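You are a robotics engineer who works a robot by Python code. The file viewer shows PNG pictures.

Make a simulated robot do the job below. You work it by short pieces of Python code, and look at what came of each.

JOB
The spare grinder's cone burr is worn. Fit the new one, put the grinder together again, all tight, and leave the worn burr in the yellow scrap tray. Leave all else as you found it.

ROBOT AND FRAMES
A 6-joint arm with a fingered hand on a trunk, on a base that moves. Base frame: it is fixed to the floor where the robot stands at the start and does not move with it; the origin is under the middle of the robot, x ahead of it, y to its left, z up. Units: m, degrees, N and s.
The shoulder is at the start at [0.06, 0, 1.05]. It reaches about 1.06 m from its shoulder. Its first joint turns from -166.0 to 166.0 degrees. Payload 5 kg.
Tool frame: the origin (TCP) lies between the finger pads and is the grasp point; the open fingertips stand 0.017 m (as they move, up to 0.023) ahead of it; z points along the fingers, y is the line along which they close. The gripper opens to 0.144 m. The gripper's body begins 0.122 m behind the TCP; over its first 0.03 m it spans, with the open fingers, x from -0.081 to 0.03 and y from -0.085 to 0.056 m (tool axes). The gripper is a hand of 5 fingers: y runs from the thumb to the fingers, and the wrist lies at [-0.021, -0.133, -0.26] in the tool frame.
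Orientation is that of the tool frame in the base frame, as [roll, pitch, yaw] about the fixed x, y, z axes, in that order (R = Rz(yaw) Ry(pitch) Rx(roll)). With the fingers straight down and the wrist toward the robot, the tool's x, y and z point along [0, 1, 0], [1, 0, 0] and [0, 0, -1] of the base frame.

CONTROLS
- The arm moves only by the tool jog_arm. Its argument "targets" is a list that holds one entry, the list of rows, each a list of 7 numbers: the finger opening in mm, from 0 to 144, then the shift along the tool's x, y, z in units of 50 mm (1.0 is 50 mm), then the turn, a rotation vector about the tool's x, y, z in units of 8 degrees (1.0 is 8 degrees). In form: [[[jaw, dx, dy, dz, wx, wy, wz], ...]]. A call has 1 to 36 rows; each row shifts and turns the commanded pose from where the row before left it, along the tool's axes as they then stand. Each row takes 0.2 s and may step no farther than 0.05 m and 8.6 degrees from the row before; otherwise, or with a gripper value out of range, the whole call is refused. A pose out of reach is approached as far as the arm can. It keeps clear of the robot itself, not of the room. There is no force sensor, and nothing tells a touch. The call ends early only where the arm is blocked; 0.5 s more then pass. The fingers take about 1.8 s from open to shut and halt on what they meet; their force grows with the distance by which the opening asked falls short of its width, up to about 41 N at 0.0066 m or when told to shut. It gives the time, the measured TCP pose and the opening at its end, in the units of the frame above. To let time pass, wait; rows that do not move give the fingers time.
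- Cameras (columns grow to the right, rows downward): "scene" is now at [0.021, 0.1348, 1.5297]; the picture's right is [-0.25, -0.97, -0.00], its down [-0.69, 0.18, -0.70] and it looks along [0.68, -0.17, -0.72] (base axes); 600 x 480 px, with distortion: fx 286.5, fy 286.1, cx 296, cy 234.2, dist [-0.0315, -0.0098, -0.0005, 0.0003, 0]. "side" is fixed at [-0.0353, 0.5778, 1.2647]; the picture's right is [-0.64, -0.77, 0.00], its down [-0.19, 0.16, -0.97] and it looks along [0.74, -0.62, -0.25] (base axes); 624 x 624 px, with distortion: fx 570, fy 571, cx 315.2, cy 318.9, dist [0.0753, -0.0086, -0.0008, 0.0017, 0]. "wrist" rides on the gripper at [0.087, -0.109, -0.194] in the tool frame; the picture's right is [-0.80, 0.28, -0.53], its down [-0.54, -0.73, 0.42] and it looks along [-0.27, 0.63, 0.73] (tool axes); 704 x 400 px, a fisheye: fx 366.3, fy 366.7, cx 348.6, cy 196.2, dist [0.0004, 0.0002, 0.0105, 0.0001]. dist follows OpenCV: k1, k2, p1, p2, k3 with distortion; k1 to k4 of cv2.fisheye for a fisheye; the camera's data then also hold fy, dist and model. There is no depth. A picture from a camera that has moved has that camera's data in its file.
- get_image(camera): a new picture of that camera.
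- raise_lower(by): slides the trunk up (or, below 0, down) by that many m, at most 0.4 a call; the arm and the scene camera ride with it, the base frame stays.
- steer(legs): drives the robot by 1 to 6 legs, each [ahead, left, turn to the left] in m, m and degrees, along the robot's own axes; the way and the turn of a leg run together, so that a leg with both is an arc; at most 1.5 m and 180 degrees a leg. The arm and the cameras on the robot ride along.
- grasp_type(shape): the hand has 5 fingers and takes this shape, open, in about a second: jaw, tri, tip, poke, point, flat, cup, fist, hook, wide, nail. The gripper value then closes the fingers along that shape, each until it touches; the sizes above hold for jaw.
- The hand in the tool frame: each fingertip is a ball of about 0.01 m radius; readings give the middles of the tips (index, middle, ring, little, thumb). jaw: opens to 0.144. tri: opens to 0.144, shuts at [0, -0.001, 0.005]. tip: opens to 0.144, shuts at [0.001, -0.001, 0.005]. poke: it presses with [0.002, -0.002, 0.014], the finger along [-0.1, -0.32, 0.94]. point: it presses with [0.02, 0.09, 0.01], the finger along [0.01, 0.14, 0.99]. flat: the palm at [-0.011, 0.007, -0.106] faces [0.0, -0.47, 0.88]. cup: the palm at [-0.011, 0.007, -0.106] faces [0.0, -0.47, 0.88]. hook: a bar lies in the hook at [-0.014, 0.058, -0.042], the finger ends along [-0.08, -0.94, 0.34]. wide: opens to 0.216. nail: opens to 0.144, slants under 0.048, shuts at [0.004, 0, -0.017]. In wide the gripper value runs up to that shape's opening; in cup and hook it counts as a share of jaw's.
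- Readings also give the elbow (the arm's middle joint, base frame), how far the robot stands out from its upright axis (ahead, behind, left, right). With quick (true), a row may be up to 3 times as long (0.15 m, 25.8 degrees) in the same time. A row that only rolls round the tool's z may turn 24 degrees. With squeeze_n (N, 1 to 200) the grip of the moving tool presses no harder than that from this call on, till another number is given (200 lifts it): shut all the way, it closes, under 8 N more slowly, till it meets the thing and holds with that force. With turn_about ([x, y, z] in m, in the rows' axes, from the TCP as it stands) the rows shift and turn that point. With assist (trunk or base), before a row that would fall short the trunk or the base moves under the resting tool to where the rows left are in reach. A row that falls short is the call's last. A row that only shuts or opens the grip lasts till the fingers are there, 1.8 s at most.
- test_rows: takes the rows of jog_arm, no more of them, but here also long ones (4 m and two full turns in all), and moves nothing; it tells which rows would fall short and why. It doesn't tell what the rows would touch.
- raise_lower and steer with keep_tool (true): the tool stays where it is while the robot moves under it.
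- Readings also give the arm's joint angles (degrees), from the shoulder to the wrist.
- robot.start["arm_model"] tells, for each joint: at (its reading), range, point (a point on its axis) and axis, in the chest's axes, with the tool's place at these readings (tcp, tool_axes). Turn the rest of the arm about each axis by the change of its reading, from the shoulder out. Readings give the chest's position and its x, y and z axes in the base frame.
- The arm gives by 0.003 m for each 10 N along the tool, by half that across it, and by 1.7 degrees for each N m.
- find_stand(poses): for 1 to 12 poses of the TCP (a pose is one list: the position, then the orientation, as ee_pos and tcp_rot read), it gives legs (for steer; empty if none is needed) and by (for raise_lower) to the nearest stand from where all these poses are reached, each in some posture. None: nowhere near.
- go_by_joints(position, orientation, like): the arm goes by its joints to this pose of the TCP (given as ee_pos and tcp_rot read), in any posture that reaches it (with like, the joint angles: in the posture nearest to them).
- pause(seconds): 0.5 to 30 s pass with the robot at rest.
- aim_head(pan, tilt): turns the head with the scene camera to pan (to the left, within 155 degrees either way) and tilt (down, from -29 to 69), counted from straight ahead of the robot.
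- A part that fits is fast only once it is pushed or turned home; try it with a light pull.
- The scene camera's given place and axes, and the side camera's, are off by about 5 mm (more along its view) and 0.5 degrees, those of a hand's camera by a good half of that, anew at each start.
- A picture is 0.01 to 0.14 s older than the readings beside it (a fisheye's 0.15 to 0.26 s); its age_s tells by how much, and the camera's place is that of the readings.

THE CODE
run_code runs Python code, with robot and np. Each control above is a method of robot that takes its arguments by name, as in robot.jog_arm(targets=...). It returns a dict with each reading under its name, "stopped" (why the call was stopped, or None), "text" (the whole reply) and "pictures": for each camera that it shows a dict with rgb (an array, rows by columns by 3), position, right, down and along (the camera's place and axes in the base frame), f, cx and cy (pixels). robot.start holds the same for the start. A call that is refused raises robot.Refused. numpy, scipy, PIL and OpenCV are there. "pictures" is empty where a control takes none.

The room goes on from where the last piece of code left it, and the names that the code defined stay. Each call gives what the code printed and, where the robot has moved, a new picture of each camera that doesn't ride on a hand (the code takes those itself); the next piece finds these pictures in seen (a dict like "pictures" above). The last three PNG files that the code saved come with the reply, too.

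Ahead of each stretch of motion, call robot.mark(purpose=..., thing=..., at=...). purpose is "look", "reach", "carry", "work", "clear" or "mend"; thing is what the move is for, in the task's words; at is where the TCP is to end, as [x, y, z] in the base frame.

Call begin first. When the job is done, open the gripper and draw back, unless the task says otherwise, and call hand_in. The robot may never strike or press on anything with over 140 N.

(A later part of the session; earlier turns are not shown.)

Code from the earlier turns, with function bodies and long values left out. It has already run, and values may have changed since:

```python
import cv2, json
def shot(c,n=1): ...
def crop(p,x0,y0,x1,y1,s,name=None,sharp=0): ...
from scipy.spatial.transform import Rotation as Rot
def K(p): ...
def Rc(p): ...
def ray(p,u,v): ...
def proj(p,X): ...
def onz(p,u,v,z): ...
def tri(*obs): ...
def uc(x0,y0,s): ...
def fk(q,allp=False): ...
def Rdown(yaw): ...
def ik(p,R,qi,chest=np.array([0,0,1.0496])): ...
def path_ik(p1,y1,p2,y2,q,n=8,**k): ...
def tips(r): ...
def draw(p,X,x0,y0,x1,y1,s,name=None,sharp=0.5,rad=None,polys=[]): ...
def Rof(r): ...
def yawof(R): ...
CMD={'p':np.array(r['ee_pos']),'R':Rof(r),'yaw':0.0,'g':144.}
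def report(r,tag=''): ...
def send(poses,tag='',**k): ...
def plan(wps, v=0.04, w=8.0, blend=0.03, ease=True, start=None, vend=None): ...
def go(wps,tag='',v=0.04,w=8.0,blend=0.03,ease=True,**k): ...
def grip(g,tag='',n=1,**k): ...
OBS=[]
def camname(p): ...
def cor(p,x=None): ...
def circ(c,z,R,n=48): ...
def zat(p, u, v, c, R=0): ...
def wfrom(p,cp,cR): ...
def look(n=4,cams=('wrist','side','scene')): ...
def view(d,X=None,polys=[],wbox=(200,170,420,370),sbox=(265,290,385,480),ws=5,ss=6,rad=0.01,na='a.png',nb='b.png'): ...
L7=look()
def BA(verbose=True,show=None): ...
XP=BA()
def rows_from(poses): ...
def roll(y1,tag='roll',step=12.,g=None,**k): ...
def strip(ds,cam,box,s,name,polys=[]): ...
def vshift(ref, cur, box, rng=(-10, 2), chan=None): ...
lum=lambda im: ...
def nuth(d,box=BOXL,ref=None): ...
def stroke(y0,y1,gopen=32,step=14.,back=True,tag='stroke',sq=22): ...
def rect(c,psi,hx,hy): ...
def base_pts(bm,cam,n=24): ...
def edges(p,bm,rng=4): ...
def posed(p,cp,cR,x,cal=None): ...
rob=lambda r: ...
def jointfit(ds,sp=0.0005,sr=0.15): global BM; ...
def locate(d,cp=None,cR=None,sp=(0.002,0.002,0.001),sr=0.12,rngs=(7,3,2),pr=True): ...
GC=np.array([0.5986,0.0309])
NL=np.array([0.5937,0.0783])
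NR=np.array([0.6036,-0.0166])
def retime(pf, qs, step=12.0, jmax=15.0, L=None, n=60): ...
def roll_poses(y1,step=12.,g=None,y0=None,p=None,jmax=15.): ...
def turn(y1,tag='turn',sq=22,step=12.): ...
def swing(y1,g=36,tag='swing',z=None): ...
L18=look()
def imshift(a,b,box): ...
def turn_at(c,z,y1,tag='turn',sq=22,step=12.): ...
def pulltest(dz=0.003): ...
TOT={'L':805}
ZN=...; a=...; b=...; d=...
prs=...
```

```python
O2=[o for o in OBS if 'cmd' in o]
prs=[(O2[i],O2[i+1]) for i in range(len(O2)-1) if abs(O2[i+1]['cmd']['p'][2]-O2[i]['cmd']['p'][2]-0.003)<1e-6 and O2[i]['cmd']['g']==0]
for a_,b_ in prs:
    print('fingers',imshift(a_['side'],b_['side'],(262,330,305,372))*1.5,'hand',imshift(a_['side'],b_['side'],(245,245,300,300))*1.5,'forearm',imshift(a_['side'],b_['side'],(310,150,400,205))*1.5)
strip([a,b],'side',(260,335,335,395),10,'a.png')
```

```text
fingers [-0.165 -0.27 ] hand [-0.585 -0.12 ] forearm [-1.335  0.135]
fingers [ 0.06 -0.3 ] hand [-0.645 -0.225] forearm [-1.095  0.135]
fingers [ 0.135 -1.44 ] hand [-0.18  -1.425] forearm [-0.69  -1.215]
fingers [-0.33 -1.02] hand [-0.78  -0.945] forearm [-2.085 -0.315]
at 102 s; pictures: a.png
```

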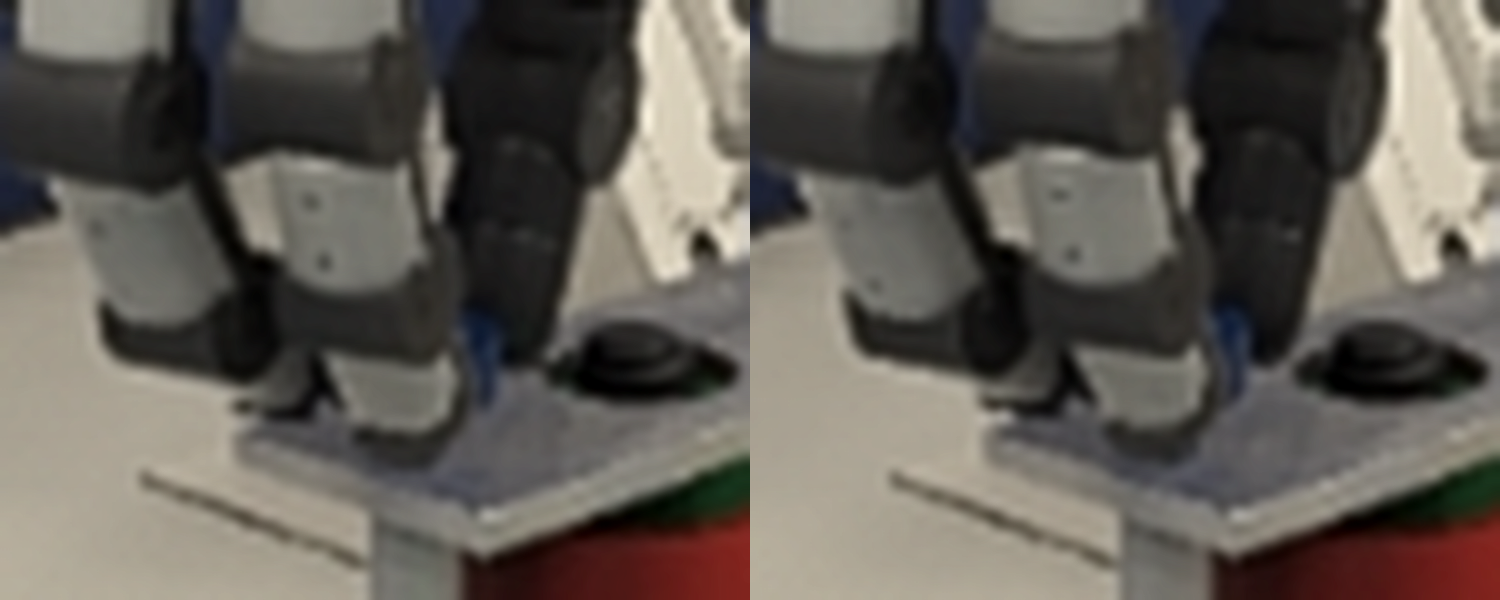

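```python
r=go([(CMD['p']+[0,0,0.004],105,0)],'pull2',v=0.002)
c_=look(3,('wrist','side'))
print('fingers',imshift(a['side'],c_['side'],(262,330,305,372))*1.5)
strip([a,c_],'side',(260,335,335,395),10,'b.png')
strip([a,c_],'wrist',(230,230,380,380),5,'a.png')
```

```text
pull2 t 102.6 pos [0.5966, 0.0779, 0.9922] yaw 105.3 err mm [ 2.9 -0.4  1.2] deg [0.1 0.1 0.3] w 15.2 tips [[11.9, 16.1, 5.5], [-13.0, 15.5, 5.6], [0.9, -20.5, 3.6]] q [4.4, 23.7, 0.0, 72.3, -5.8, 119.4, -150.2] 
fingers [-0.12 -4.95]
at 103 s; pictures: scene, side, b.png, a.png
```

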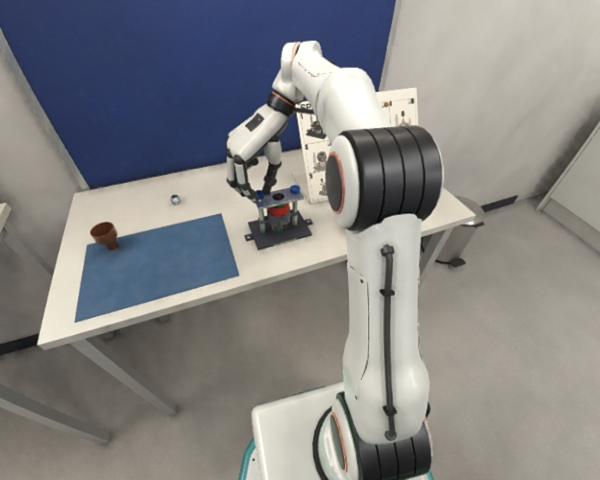

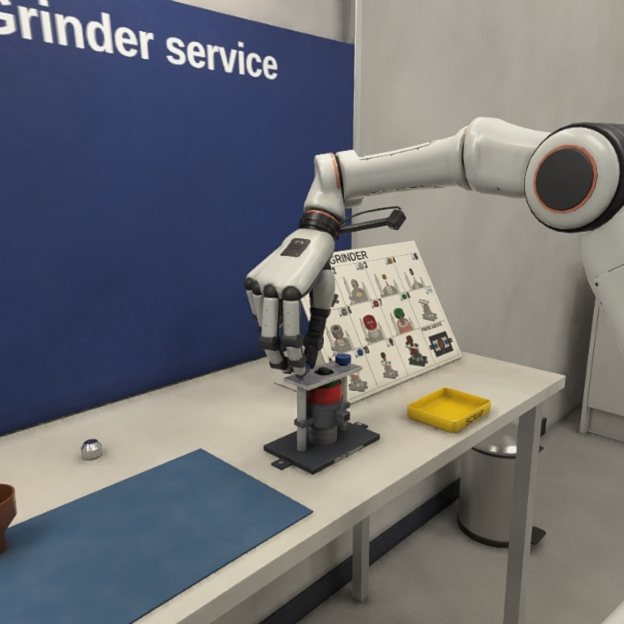

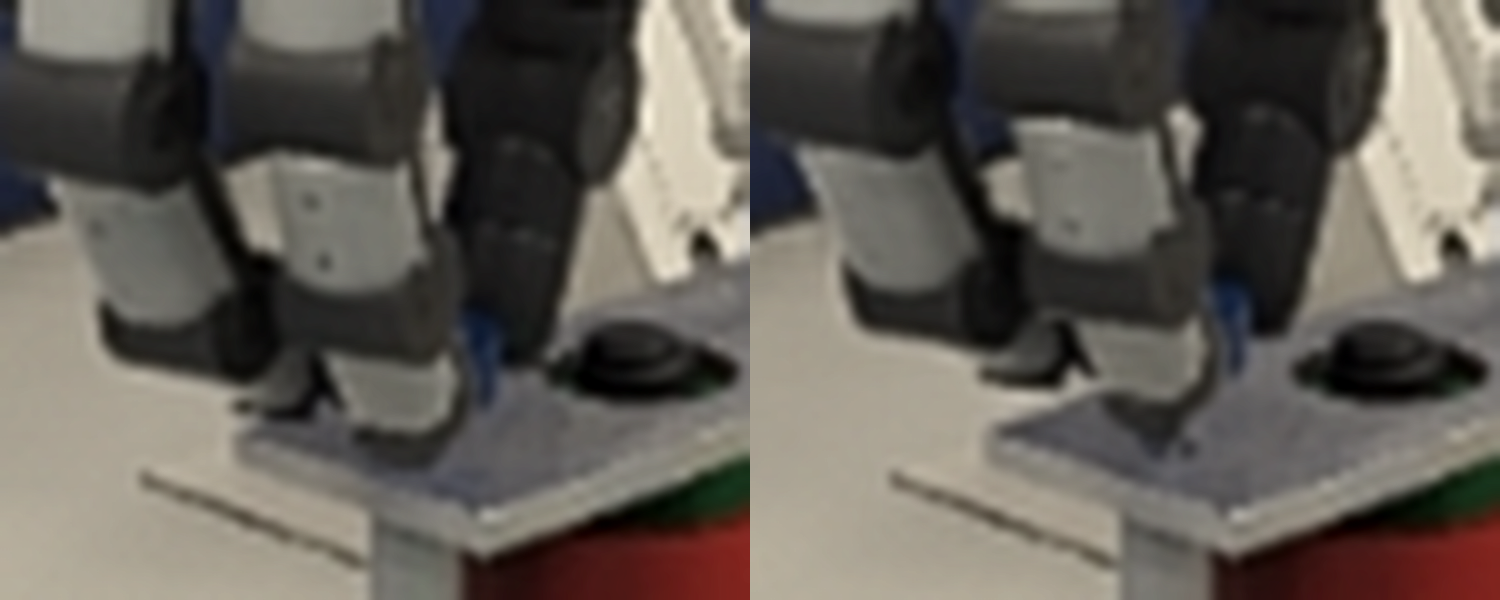

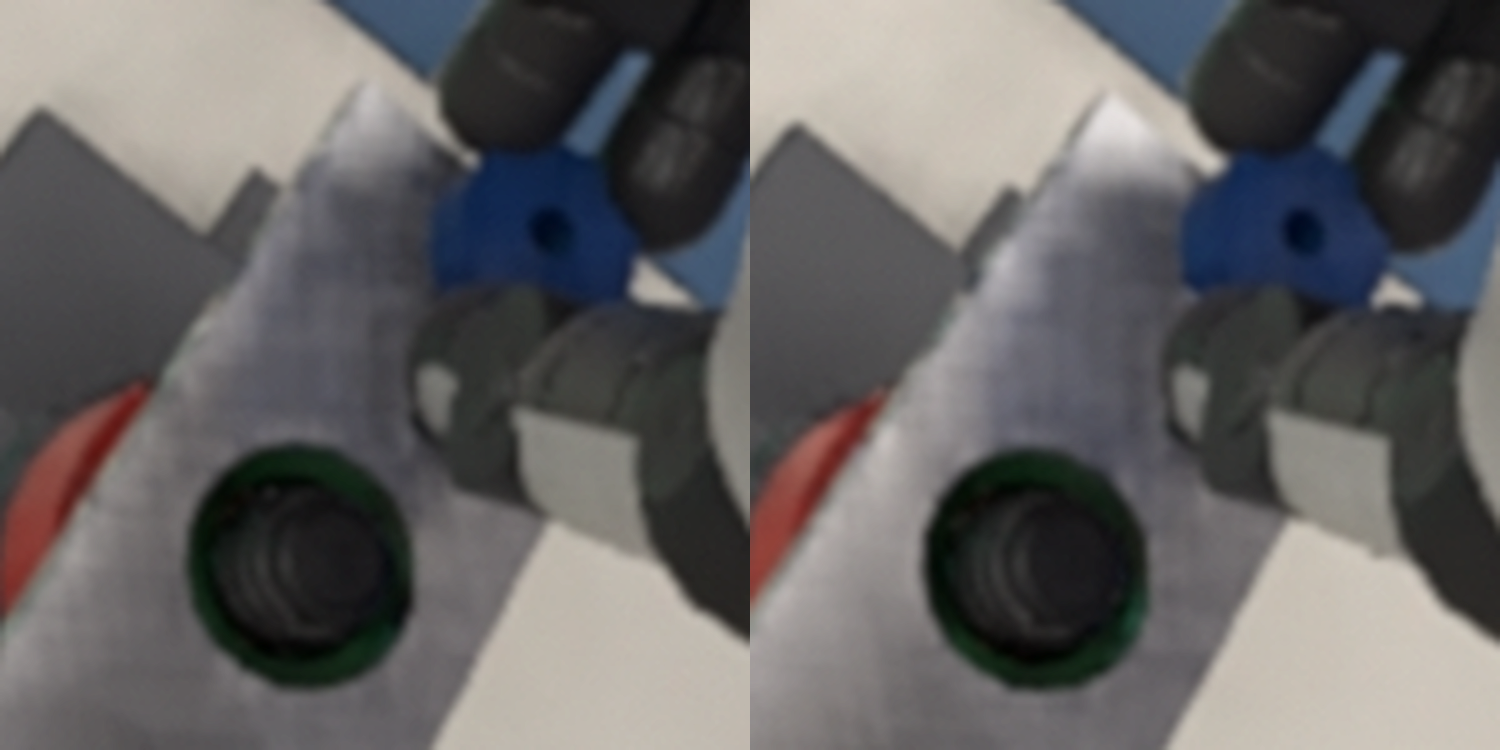

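```python
ZM=0.8414
PN1=np.array([0.52,0.35]);PN2=np.array([0.52,0.29])
robot.mark(purpose='carry',thing='left blue nut',at=[*PN1,0.858])
p1,y1=plan([([*NL,1.008],105,0)],v=0.008,ease=False)
p2,y2=plan([([*NL,1.03],100,0),([0.55,0.24,1.0],45,0),([*PN1,0.91],0,0),([*PN1,0.868],0,0)],start=(np.r_[NL,1.008],105,0))
CMD['yaw']=0.
r=send(p1+p2,'carry')
d=look()
view(d,polys=[circ(PN1,ZM,0.008),circ(PN1,0.868-0.002,0.0125)],sbox=(60,480,220,624),ss=6,rad=0.009)
```

```text
carry t 106.9 pos [0.5212, 0.3514, 0.8682] yaw 0.1 err mm [1.2 1.4 0.2] deg [-0.2 -0.2  0.1] w 16.2 tips [[11.9, 16.1, 5.5], [-12.8, 16.3, 5.2], [-0.1, -19.5, 4.0]] q [-45.4, 7.5, 0.0, 111.7, -53.8, 47.3, 60.3]
at 107 s; pictures: scene, side, a.png, b.png
```

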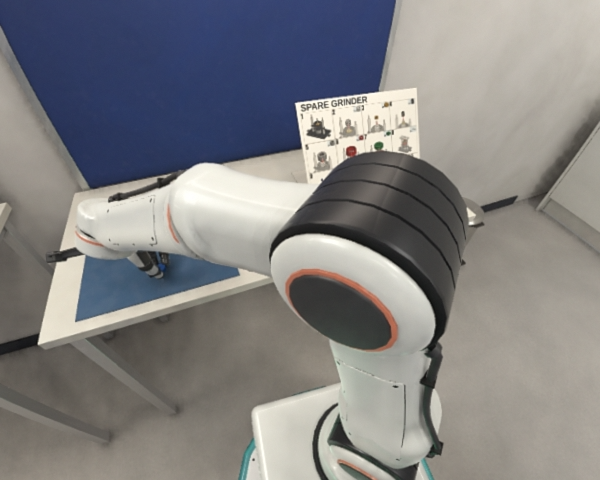

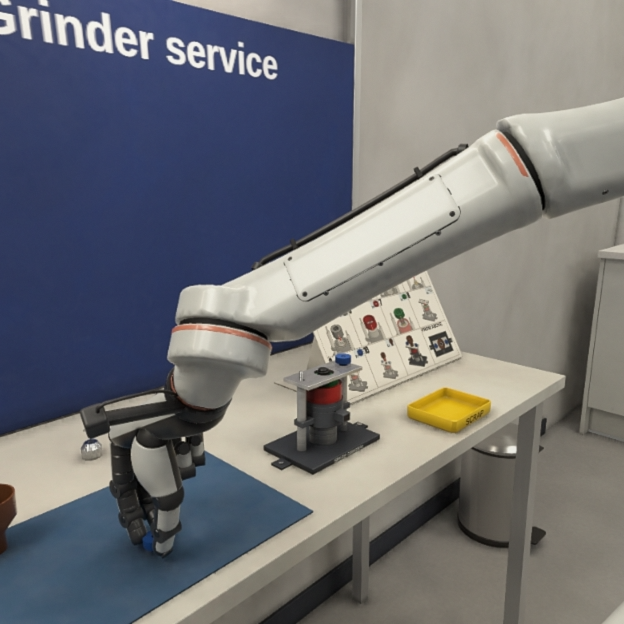

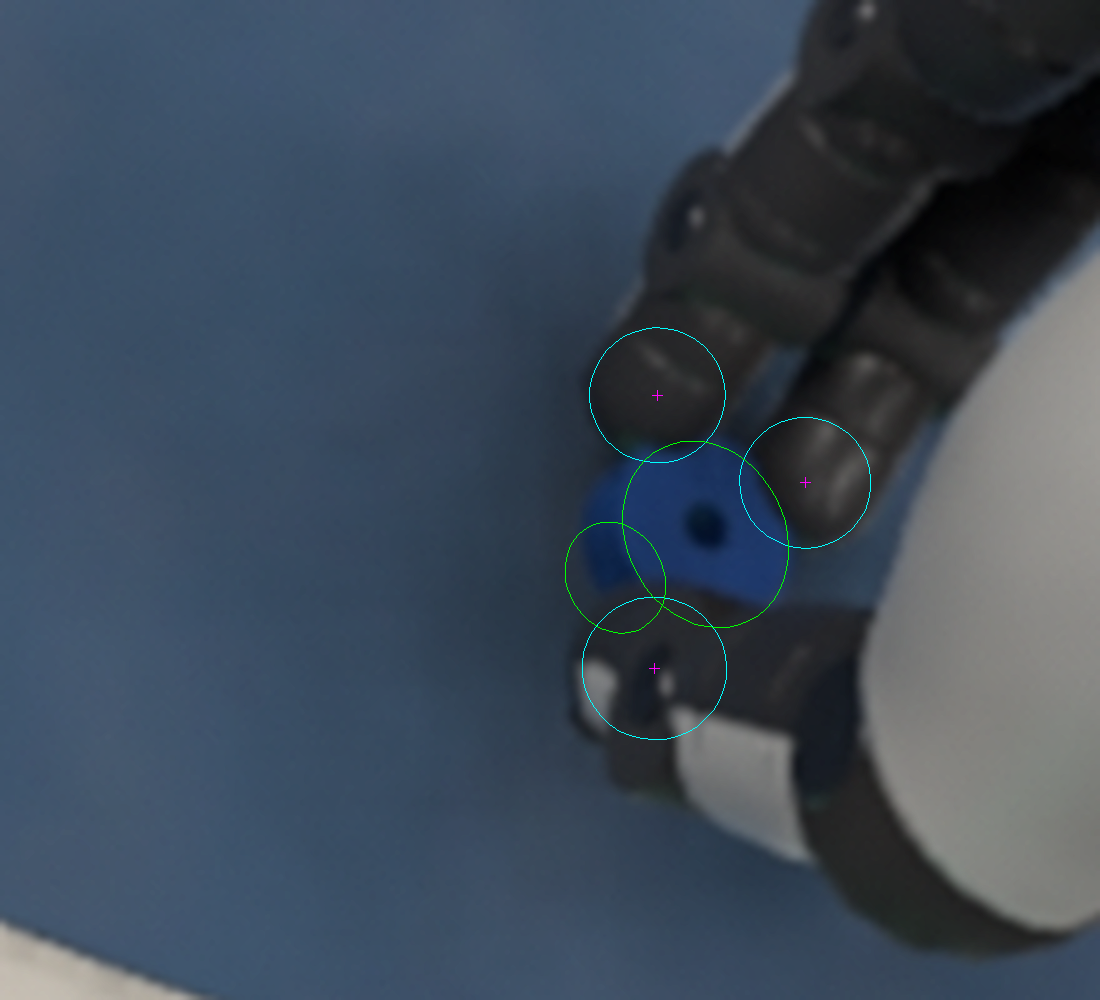

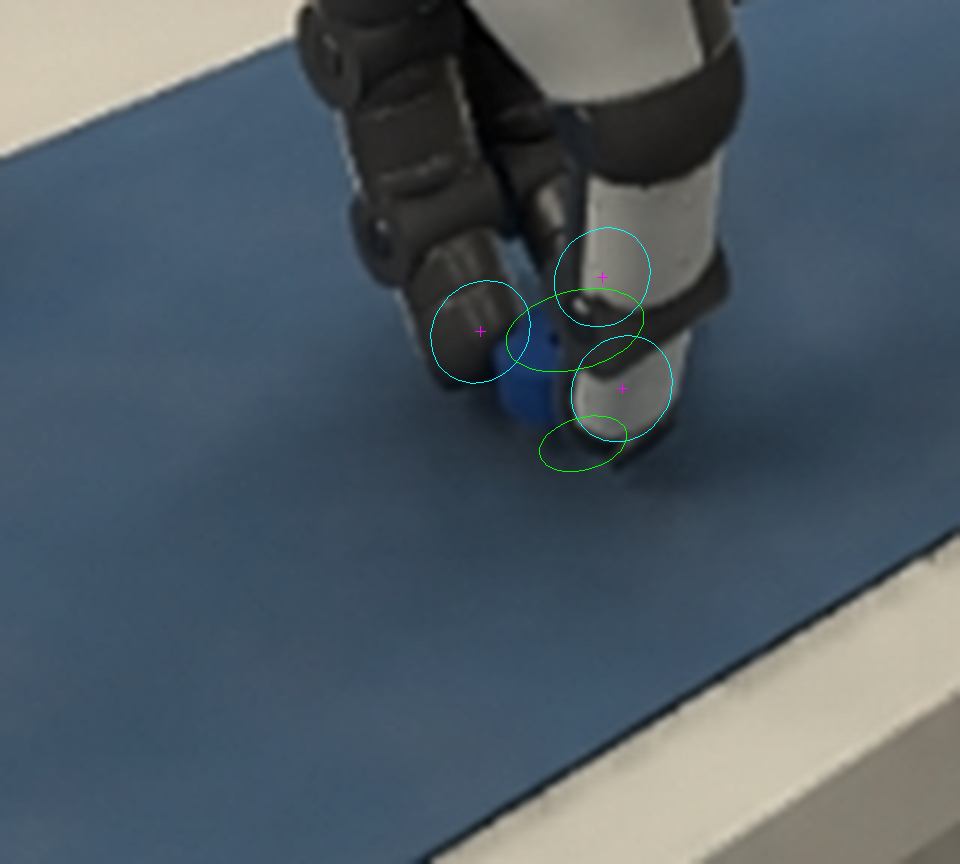

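```python
r=go([([*PN1,0.8588],0,0)],'set',v=0.005)
robot.mark(purpose='clear',thing='left blue nut',at=[*PN1,0.89])
r=grip(36,'open')
dN1=look()
view(dN1,polys=[circ(PN1,ZM+0.015,0.0125)],sbox=None,rad=0.009,na='c.png')
robot.mark(purpose='reach',thing='right blue nut',at=[*NR,0.9805])
r=go([([*PN1,0.92],0,36),([0.56,0.2,1.03],-50,36),([*NR,1.035],-108,36),([*NR,1.0],-110,36)],'toNR')
dR0=look();x=locate(dR0)
view(dR0,polys=[circ(NL,0.9637,0.003),circ(NL,0.978,0.003),circ(NR,XP['nutL'][2],0.0125)],sbox=(265,310,385,420),ss=9,rad=0.009,wbox=(200,200,420,400))
```

```text
set t 107.8 pos [0.5215, 0.3507, 0.8612] yaw 0.1 err mm [1.5 0.7 2.4] deg [-0.1 -0.2  0.1] w 16.3 tips [[11.6, 15.9, 4.9], [-13.1, 16.4, 5.3], [-0.1, -19.5, 4.0]] q [-45.3, 8.0, 0.0, 112.3, -54.3, 46.2, 61.7] 
open t 109.3 pos [0.522, 0.3509, 0.8607] yaw 0.1 err mm [2.  0.9 1.9] deg [-0.1 -0.1  0.1] w 40.9 tips [[12.4, 29.5, 5.8], [-12.1, 27.9, 5.4], [0.1, -33.2, 3.9]] q [-45.2, 8.1, 0.0, 112.2, -54.2, 46.2, 61.5] 
toNR t 113.3 pos [0.6065, -0.0172, 1.0014] yaw -110.0 err mm [ 2.9 -0.6  1.4] deg [-0.2 -0.  -0. ] w 35.6 tips [[11.9, 28.6, 5.2], [-12.1, 27.9, 5.4], [-0.5, -29.1, 3.5]] q [-11.5, 21.8, 0.0, 74.0, -79.1, 130.1, 72.2] 
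loc off mm [-1.4  0.1  0.1] deg [-0.01  0.01 -0.04] sides [ 8 16  0  0] med px 0.07 sd [0.4 0.5 1. ]
at 113 s; pictures: scene, side, c.png, a.png, b.png
```

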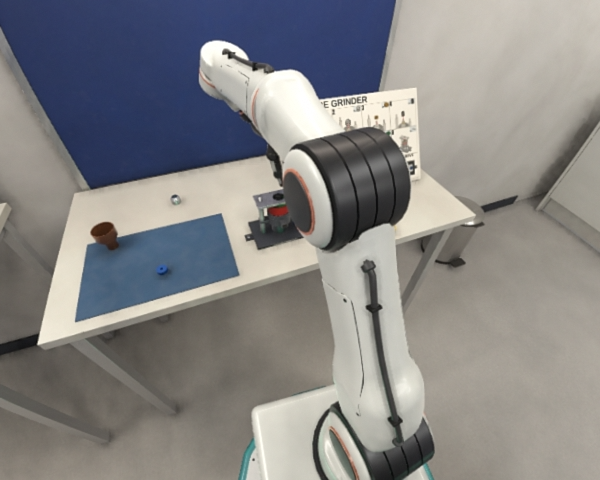

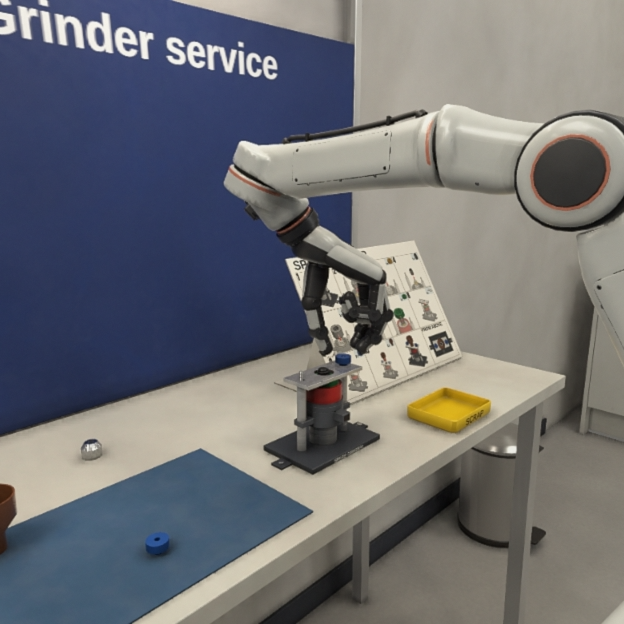

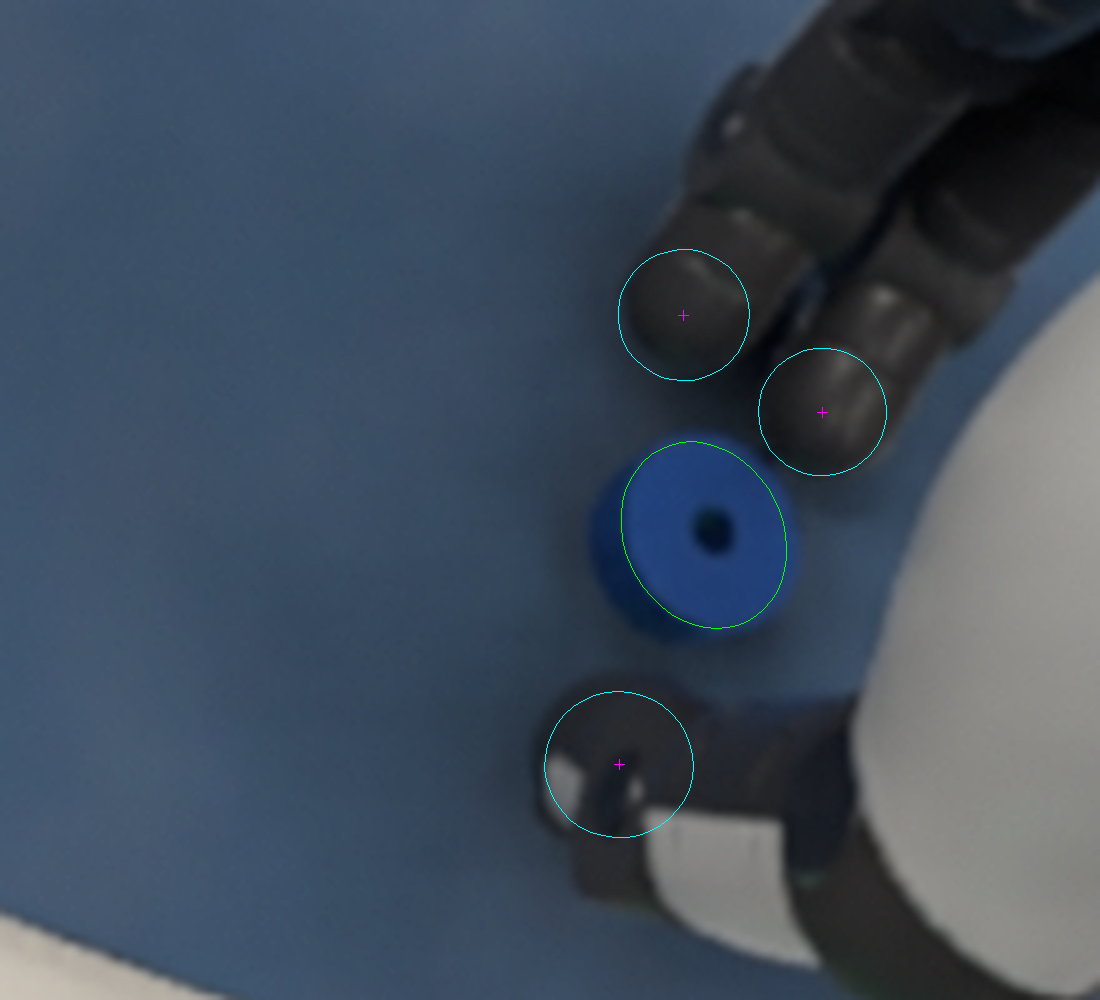

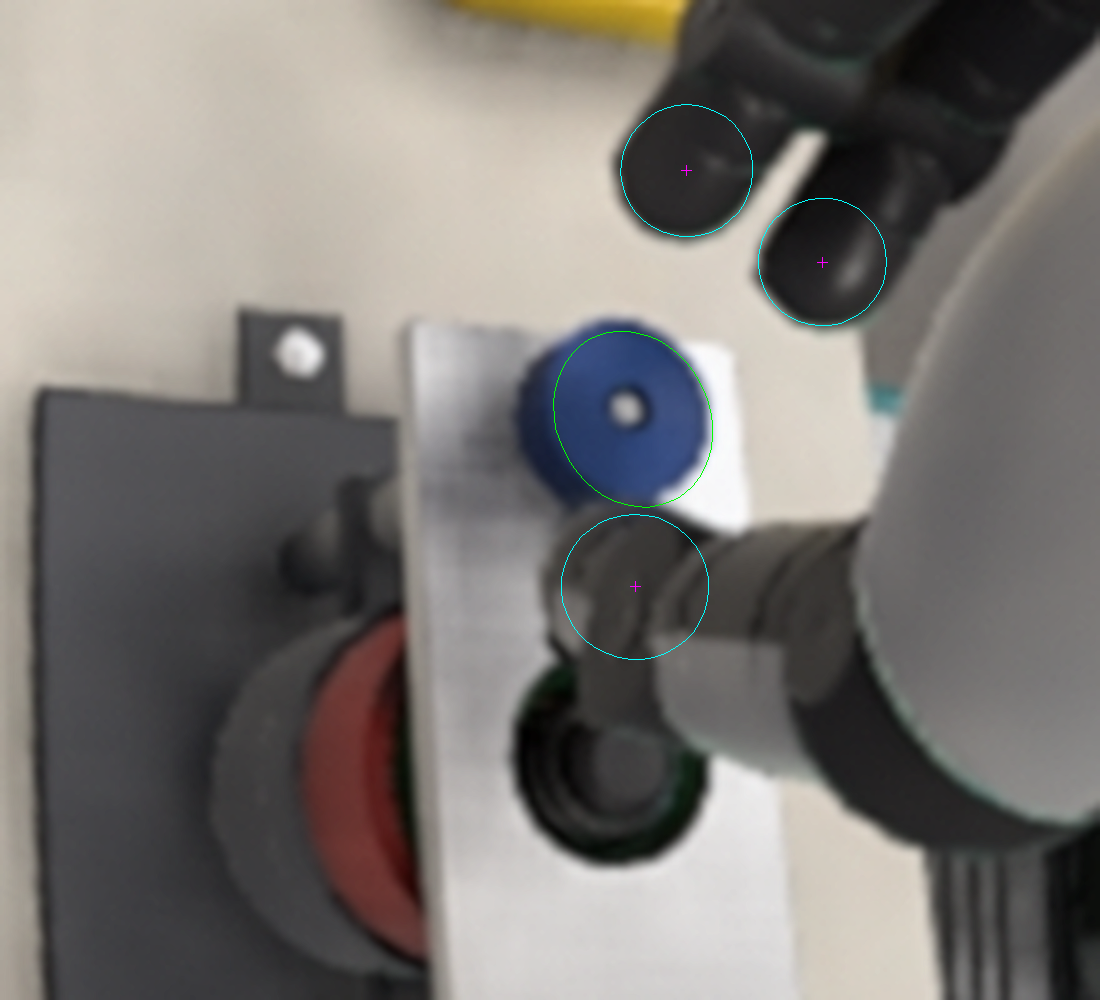

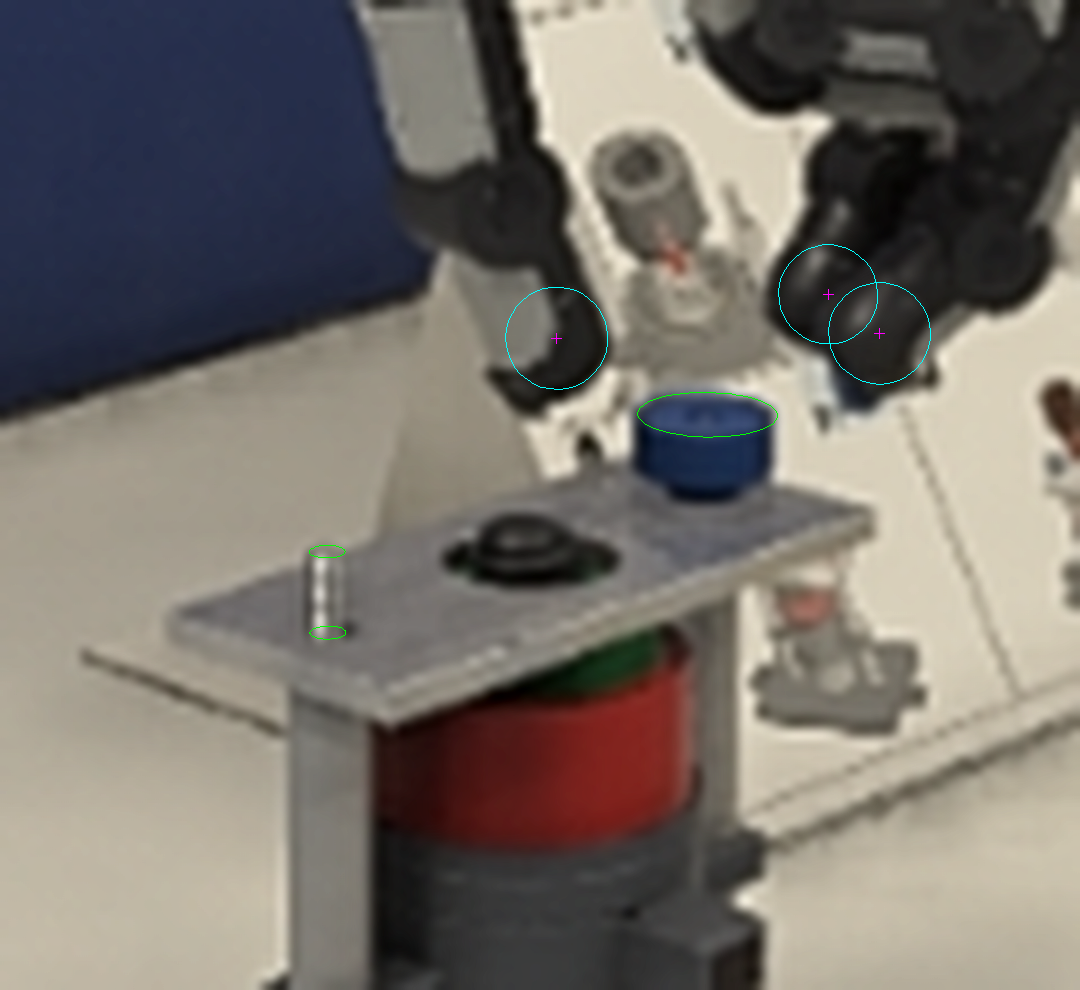

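```python
NRc=NR+[0.0005,0.0005]
ZN=0.9805
r=go([([*NRc,0.99],-120,36),([*NRc,ZN],-125,35)],'down',v=0.008,w=6)
dR1=look(3,('wrist','side'));locate(dR1)
BOXR=(338,356,348,364)
robot.mark(purpose='work',thing='right blue nut',at=[*NRc,ZN+0.003])
TOT['R']=0;DR=[dR1]
for i in range(2):
    r=turn_at(NRc,ZN,105);TOT['R']+=230
    ZN+=0.0006
    r=swing(-125,z=ZN)
    d=look(3,('wrist','side'));locate(d);print(nuth(d,BOXR,dR1['side']));DR.append(d)
strip([dR0]+DR,'side',(328,345,358,375),12,'b.png',[circ(NR,XP['nutL'][2],0.0125)])
view(d,polys=[circ(NRc,XP['nutL'][2]+0.0012,0.0125)],sbox=None,rad=0.009)
```

```text
down t 114.7 pos [0.6052, -0.0168, 0.9828] yaw -125.1 err mm [ 1.1 -0.7  2.3] deg [-0.5 -0.2 -0.1] w 35.6 tips [[11.9, 28.6, 5.2], [-12.1, 27.9, 5.4], [-0.5, -29.1, 3.5]] q [-10.0, 27.6, 0.0, 68.0, -83.0, 142.4, 75.8] 
loc off mm [-1.7  0.5  0.1] deg [0.   0.02 0.03] sides [10 12  0  0] med px 0.10 sd [0.4 0.4 1. ]
turn t 120.7 pos [0.6066, -0.0179, 0.9817] yaw 105.0 err mm [ 2.5 -1.8  1.2] deg [-0.4 -0.7 -0. ] w 16.3 tips [[12.0, 15.6, 5.4], [-13.3, 15.2, 3.8], [0.7, -20.1, 3.9]] q [13.3, 27.8, 0.0, 67.5, -12.3, 126.7, -161.6] 
swing t 127.0 pos [0.6066, -0.0167, 0.9812] yaw -125.1 err mm [ 2.5 -0.6  0.1] deg [-0.6 -0.2 -0.1] w 37.5 tips [[12.1, 27.1, 4.6], [-12.3, 28.5, 5.3], [-0.6, -29.7, 5.0]] q [-10.1, 27.6, 0.0, 68.1, -83.1, 142.3, 76.1] 
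loc off mm [-1.  -0.2  0.1] deg [0.02 0.02 0.13] sides [11 15  0  0] med px 0.23 sd [0.4 0.4 1. ]
rise mm: 0.45 (0.98), 0.60 (1.00)
turn t 132.9 pos [0.6079, -0.0189, 0.9829] yaw 105.1 err mm [ 3.8 -2.8  1.8] deg [-0.4 -0.5  0.1] w 17.8 tips [[12.5, 19.1, 5.4], [-12.5, 15.5, 4.5], [-0.7, -19.5, 4.2]] q [13.2, 28.1, 0.0, 66.9, -12.9, 127.3, -161.9] 
swing t 139.1 pos [0.6055, -0.0154, 0.9851] yaw -125.2 err mm [1.4 0.7 3.4] deg [-0.4 -0.4 -0.2] w 36.8 tips [[11.2, 28.1, 6.3], [-13.6, 26.9, 5.4], [-0.4, -29.1, 3.7]] q [-10.0, 27.4, 0.0, 68.2, -82.9, 142.3, 76.1] 
loc off mm [-2.5 -0.1  0.1] deg [0.01 0.03 0.09] sides [10  7  0  0] med px 0.33 sd [0.4 0.4 1. ]
rise mm: 0.84 (0.98), 1.17 (1.00)
at 139 s; pictures: scene, side, b.png, a.png
```

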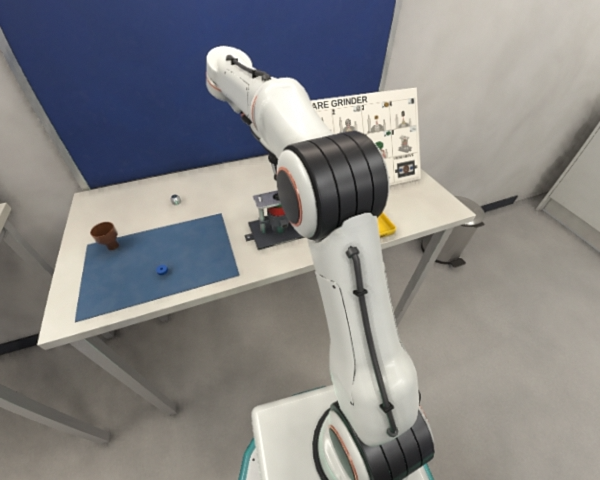

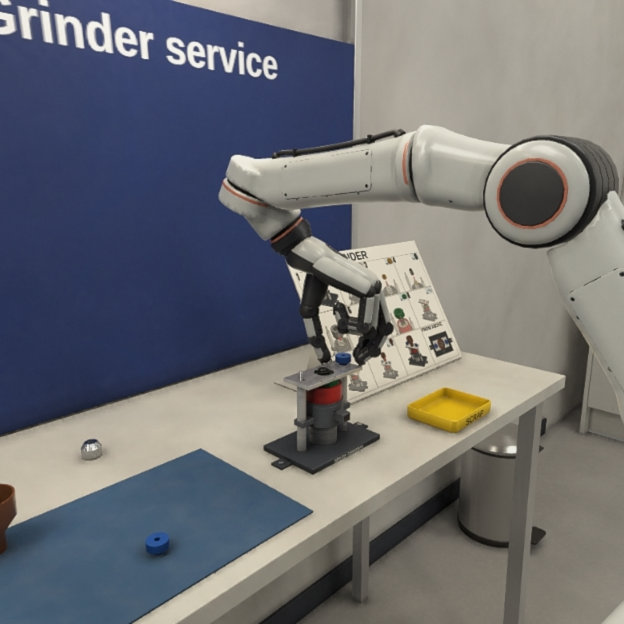

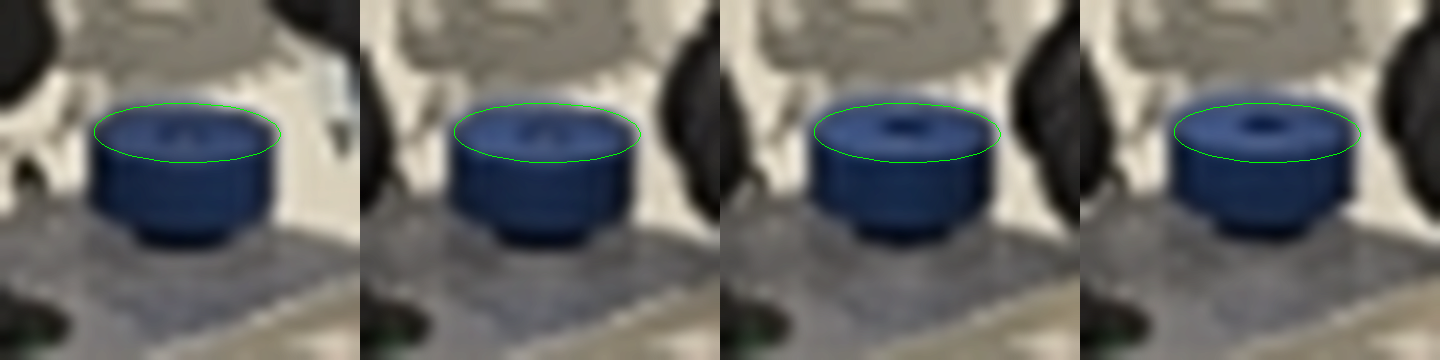

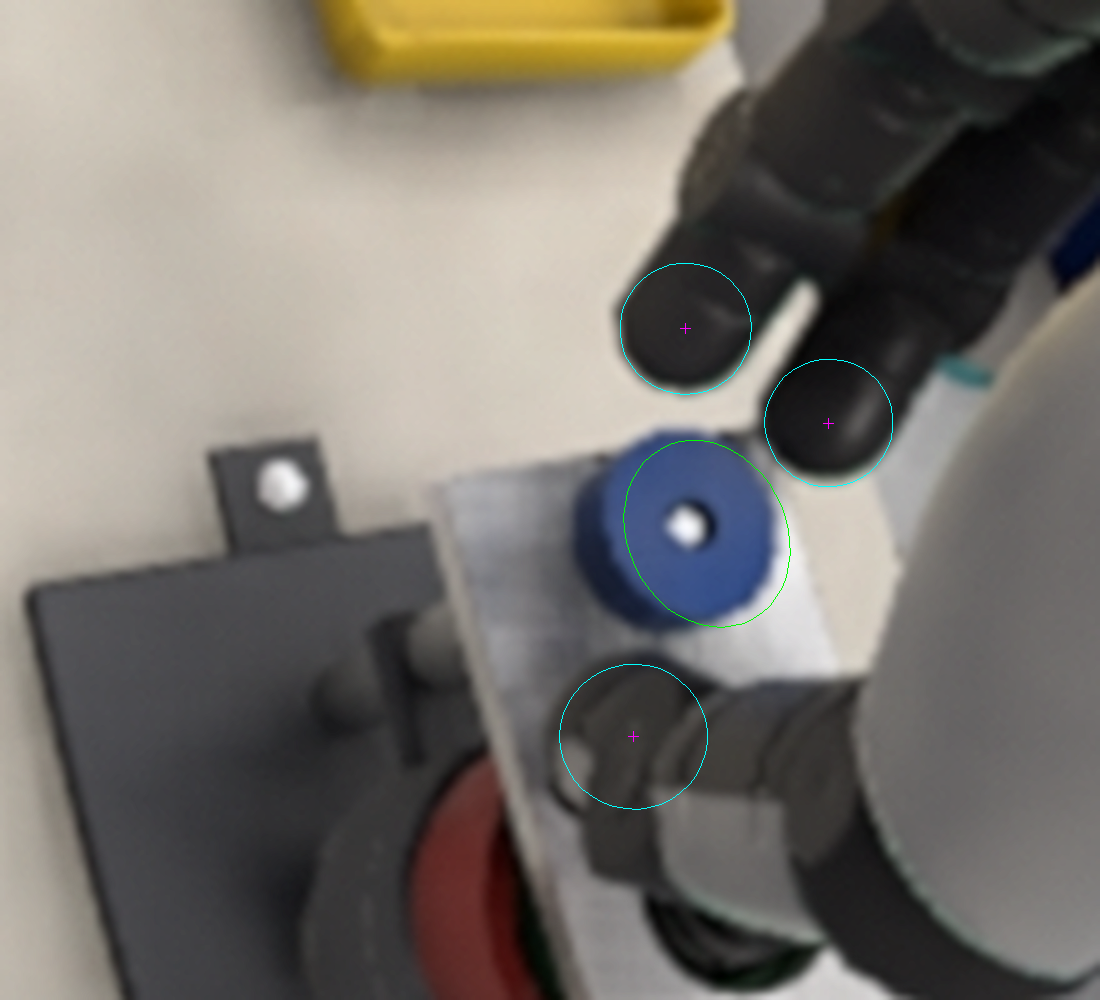

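```python
NRc=NR+[0.0005,0.001]
for i in range(3):
    r=turn_at(NRc,ZN,105);TOT['R']+=230
    if i==2: break
    ZN+=0.0006
    r=swing(-125,z=ZN)
    d=look(3,('wrist','side'));print(nuth(d,BOXR,dR1['side']));DR.append(d)
a=look(3)
r=go([(CMD['p']+[0,0,0.005],105,0)],'pull',v=0.002)
b=look(3)
print('fingers',imshift(a['side'],b['side'],(305,315,345,355))*1.5,ZN)
strip([a,b],'side',(300,325,375,385),10,'b.png')
strip([a,b],'wrist',(230,230,380,380),5,'a.png')
```

```text
turn t 145.5 pos [0.6071, -0.0186, 0.9836] yaw 105.1 err mm [ 3.  -3.   1.9] deg [-0.2 -0.8  0.1] w 16.3 tips [[12.1, 16.8, 5.2], [-12.8, 12.7, 3.8], [0.5, -20.3, 4.0]] q [13.3, 27.9, 0.0, 67.2, -12.4, 127.0, -161.6] 
swing t 151.8 pos [0.6043, -0.0153, 0.9835] yaw -125.3 err mm [0.2 0.3 1.2] deg [-0.4 -0.4 -0.3] w 34.2 tips [[12.9, 28.0, 6.1], [-12.3, 26.9, 5.8], [0.0, -29.1, 4.6]] q [-10.0, 27.4, 0.0, 68.0, -82.9, 142.4, 76.1] 
rise mm: 1.44 (0.99), 1.65 (0.99)
turn t 157.8 pos [0.607, -0.0175, 0.9847] yaw 105.2 err mm [ 2.9 -1.9  2.4] deg [-0.3 -0.6  0.2] w 14.2 tips [[11.5, 16.4, 6.7], [-12.4, 15.6, 3.7], [0.9, -19.7, 5.5]] q [13.3, 27.8, 0.0, 67.3, -12.6, 127.1, -161.8] 
swing t 164.1 pos [0.6059, -0.0148, 0.9863] yaw -125.0 err mm [1.8 0.8 3.4] deg [-0.5 -0.3 -0. ] w 36.6 tips [[11.7, 28.7, 6.5], [-12.0, 27.6, 4.9], [0.8, -28.8, 3.9]] q [-10.1, 27.4, 0.0, 68.0, -83.2, 142.6, 75.6] 
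rise mm: 2.07 (0.99), 2.07 (0.99)
turn t 170.3 pos [0.6078, -0.0179, 0.9842] yaw 105.0 err mm [ 3.7 -2.3  1.3] deg [-0.3 -1.  -0. ] w 16.6 tips [[11.6, 17.8, 4.9], [-13.2, 13.8, 5.1], [-0.5, -19.1, 4.0]] q [13.3, 27.7, 0.0, 67.2, -12.2, 126.8, -161.6] 
pull t 171.3 pos [0.6073, -0.0196, 0.9877] yaw 105.2 err mm [ 3.2 -4.  -0.2] deg [-0.4 -0.3  0.2] w 16.3 tips [[11.9, 19.9, 4.3], [-13.2, 13.8, 5.1], [-0.5, -19.1, 4.0]] q [13.3, 28.2, 0.0, 66.1, -13.4, 128.5, -162.2] 
fingers [ 0.285 -2.235] 0.9829000000000002
at 171 s; pictures: scene, side, b.png, a.png
```

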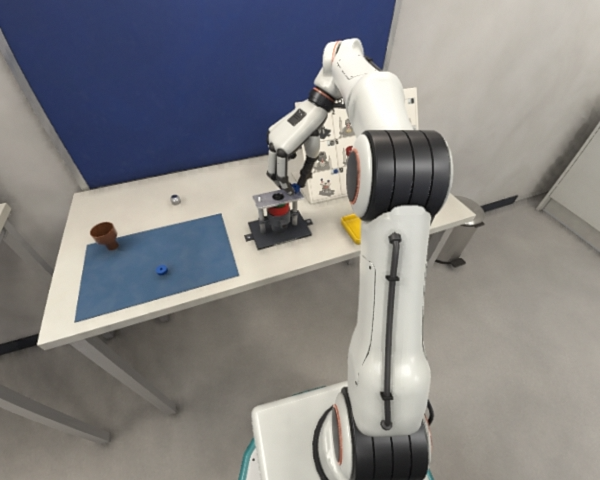

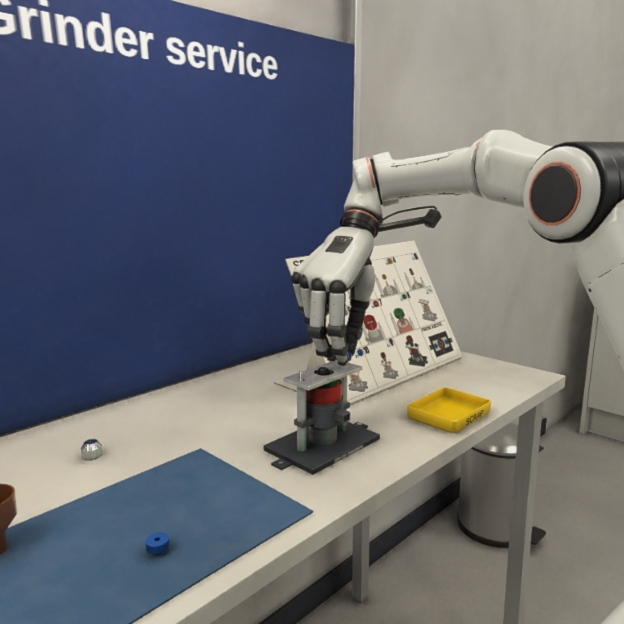

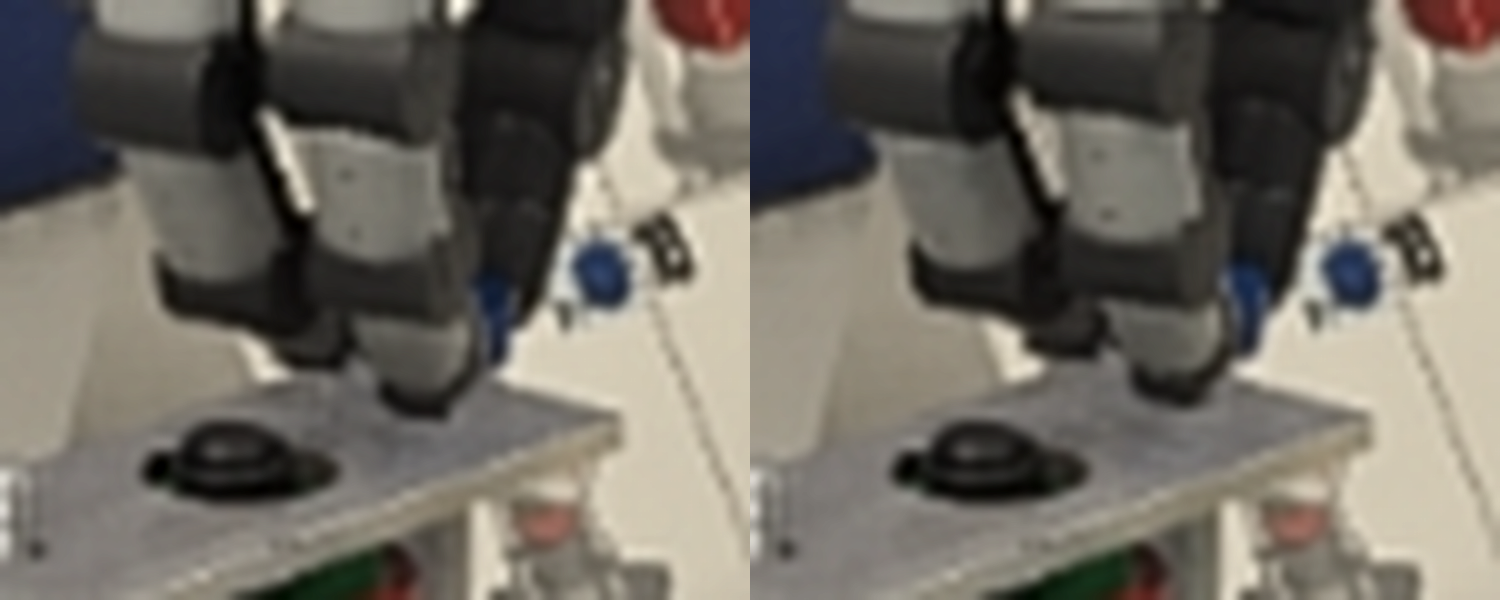

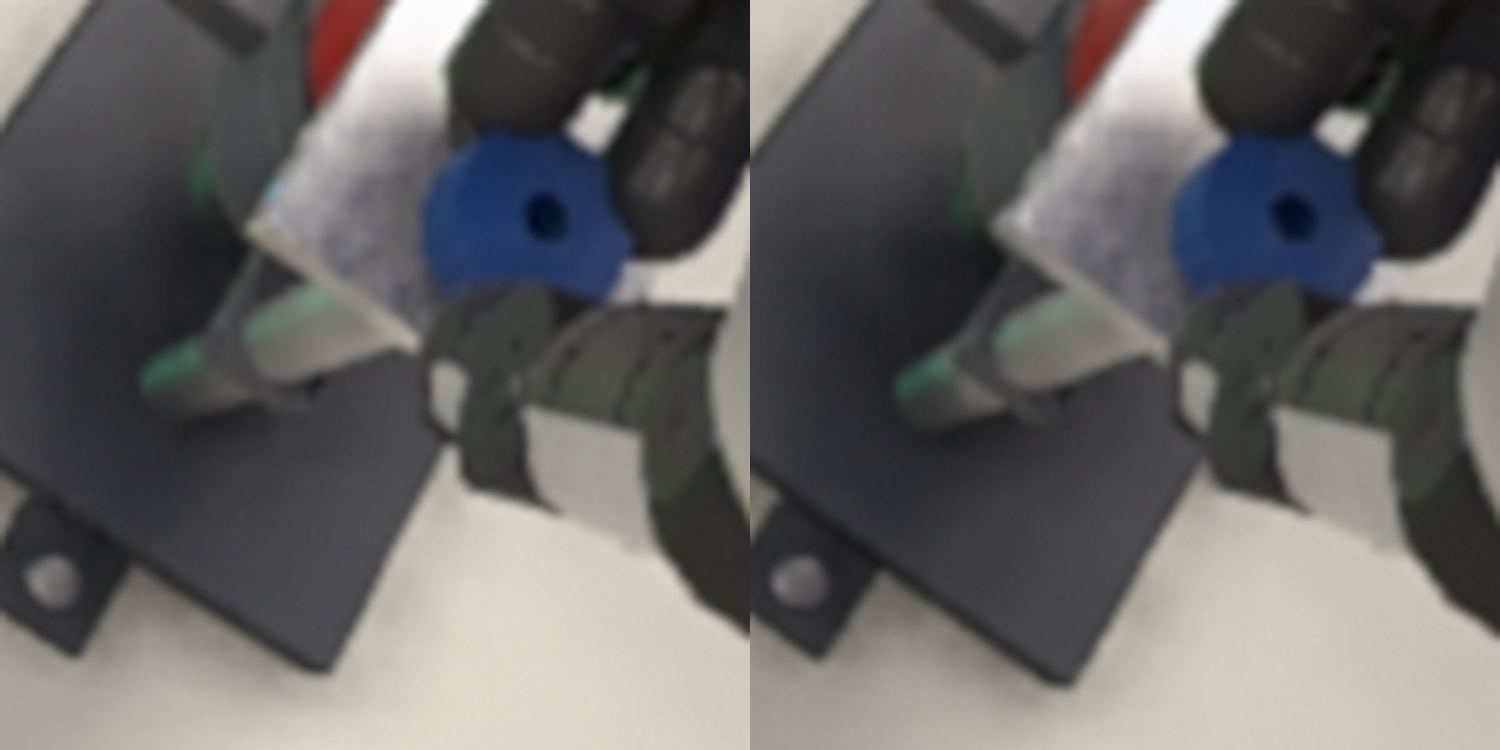

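```python
robot.mark(purpose='carry',thing='right blue nut',at=[*PN2,0.859])
c2=NRc+[-0.0007,0.0018]
r=go([([*c2,0.991],105,0),([*c2,1.012],105,0)],'lift',v=0.006,blend=0.002)
b=look(3)
view(b,sbox=(300,310,375,385),ss=10,rad=0.009,polys=[circ(NR,0.978,0.003)])
```

```text
lift t 172.8 pos [0.6044, -0.0126, 1.0127] yaw 105.0 err mm [1.  1.2 0.7] deg [-0.   0.1  0. ] w 16.9 tips [[13.4, 20.1, 5.6], [-11.9, 15.3, 5.0], [-0.7, -18.2, 3.0]] q [13.0, 28.2, 0.0, 62.9, -16.0, 133.7, -163.0]
at 173 s; pictures: scene, side, a.png, b.png
```

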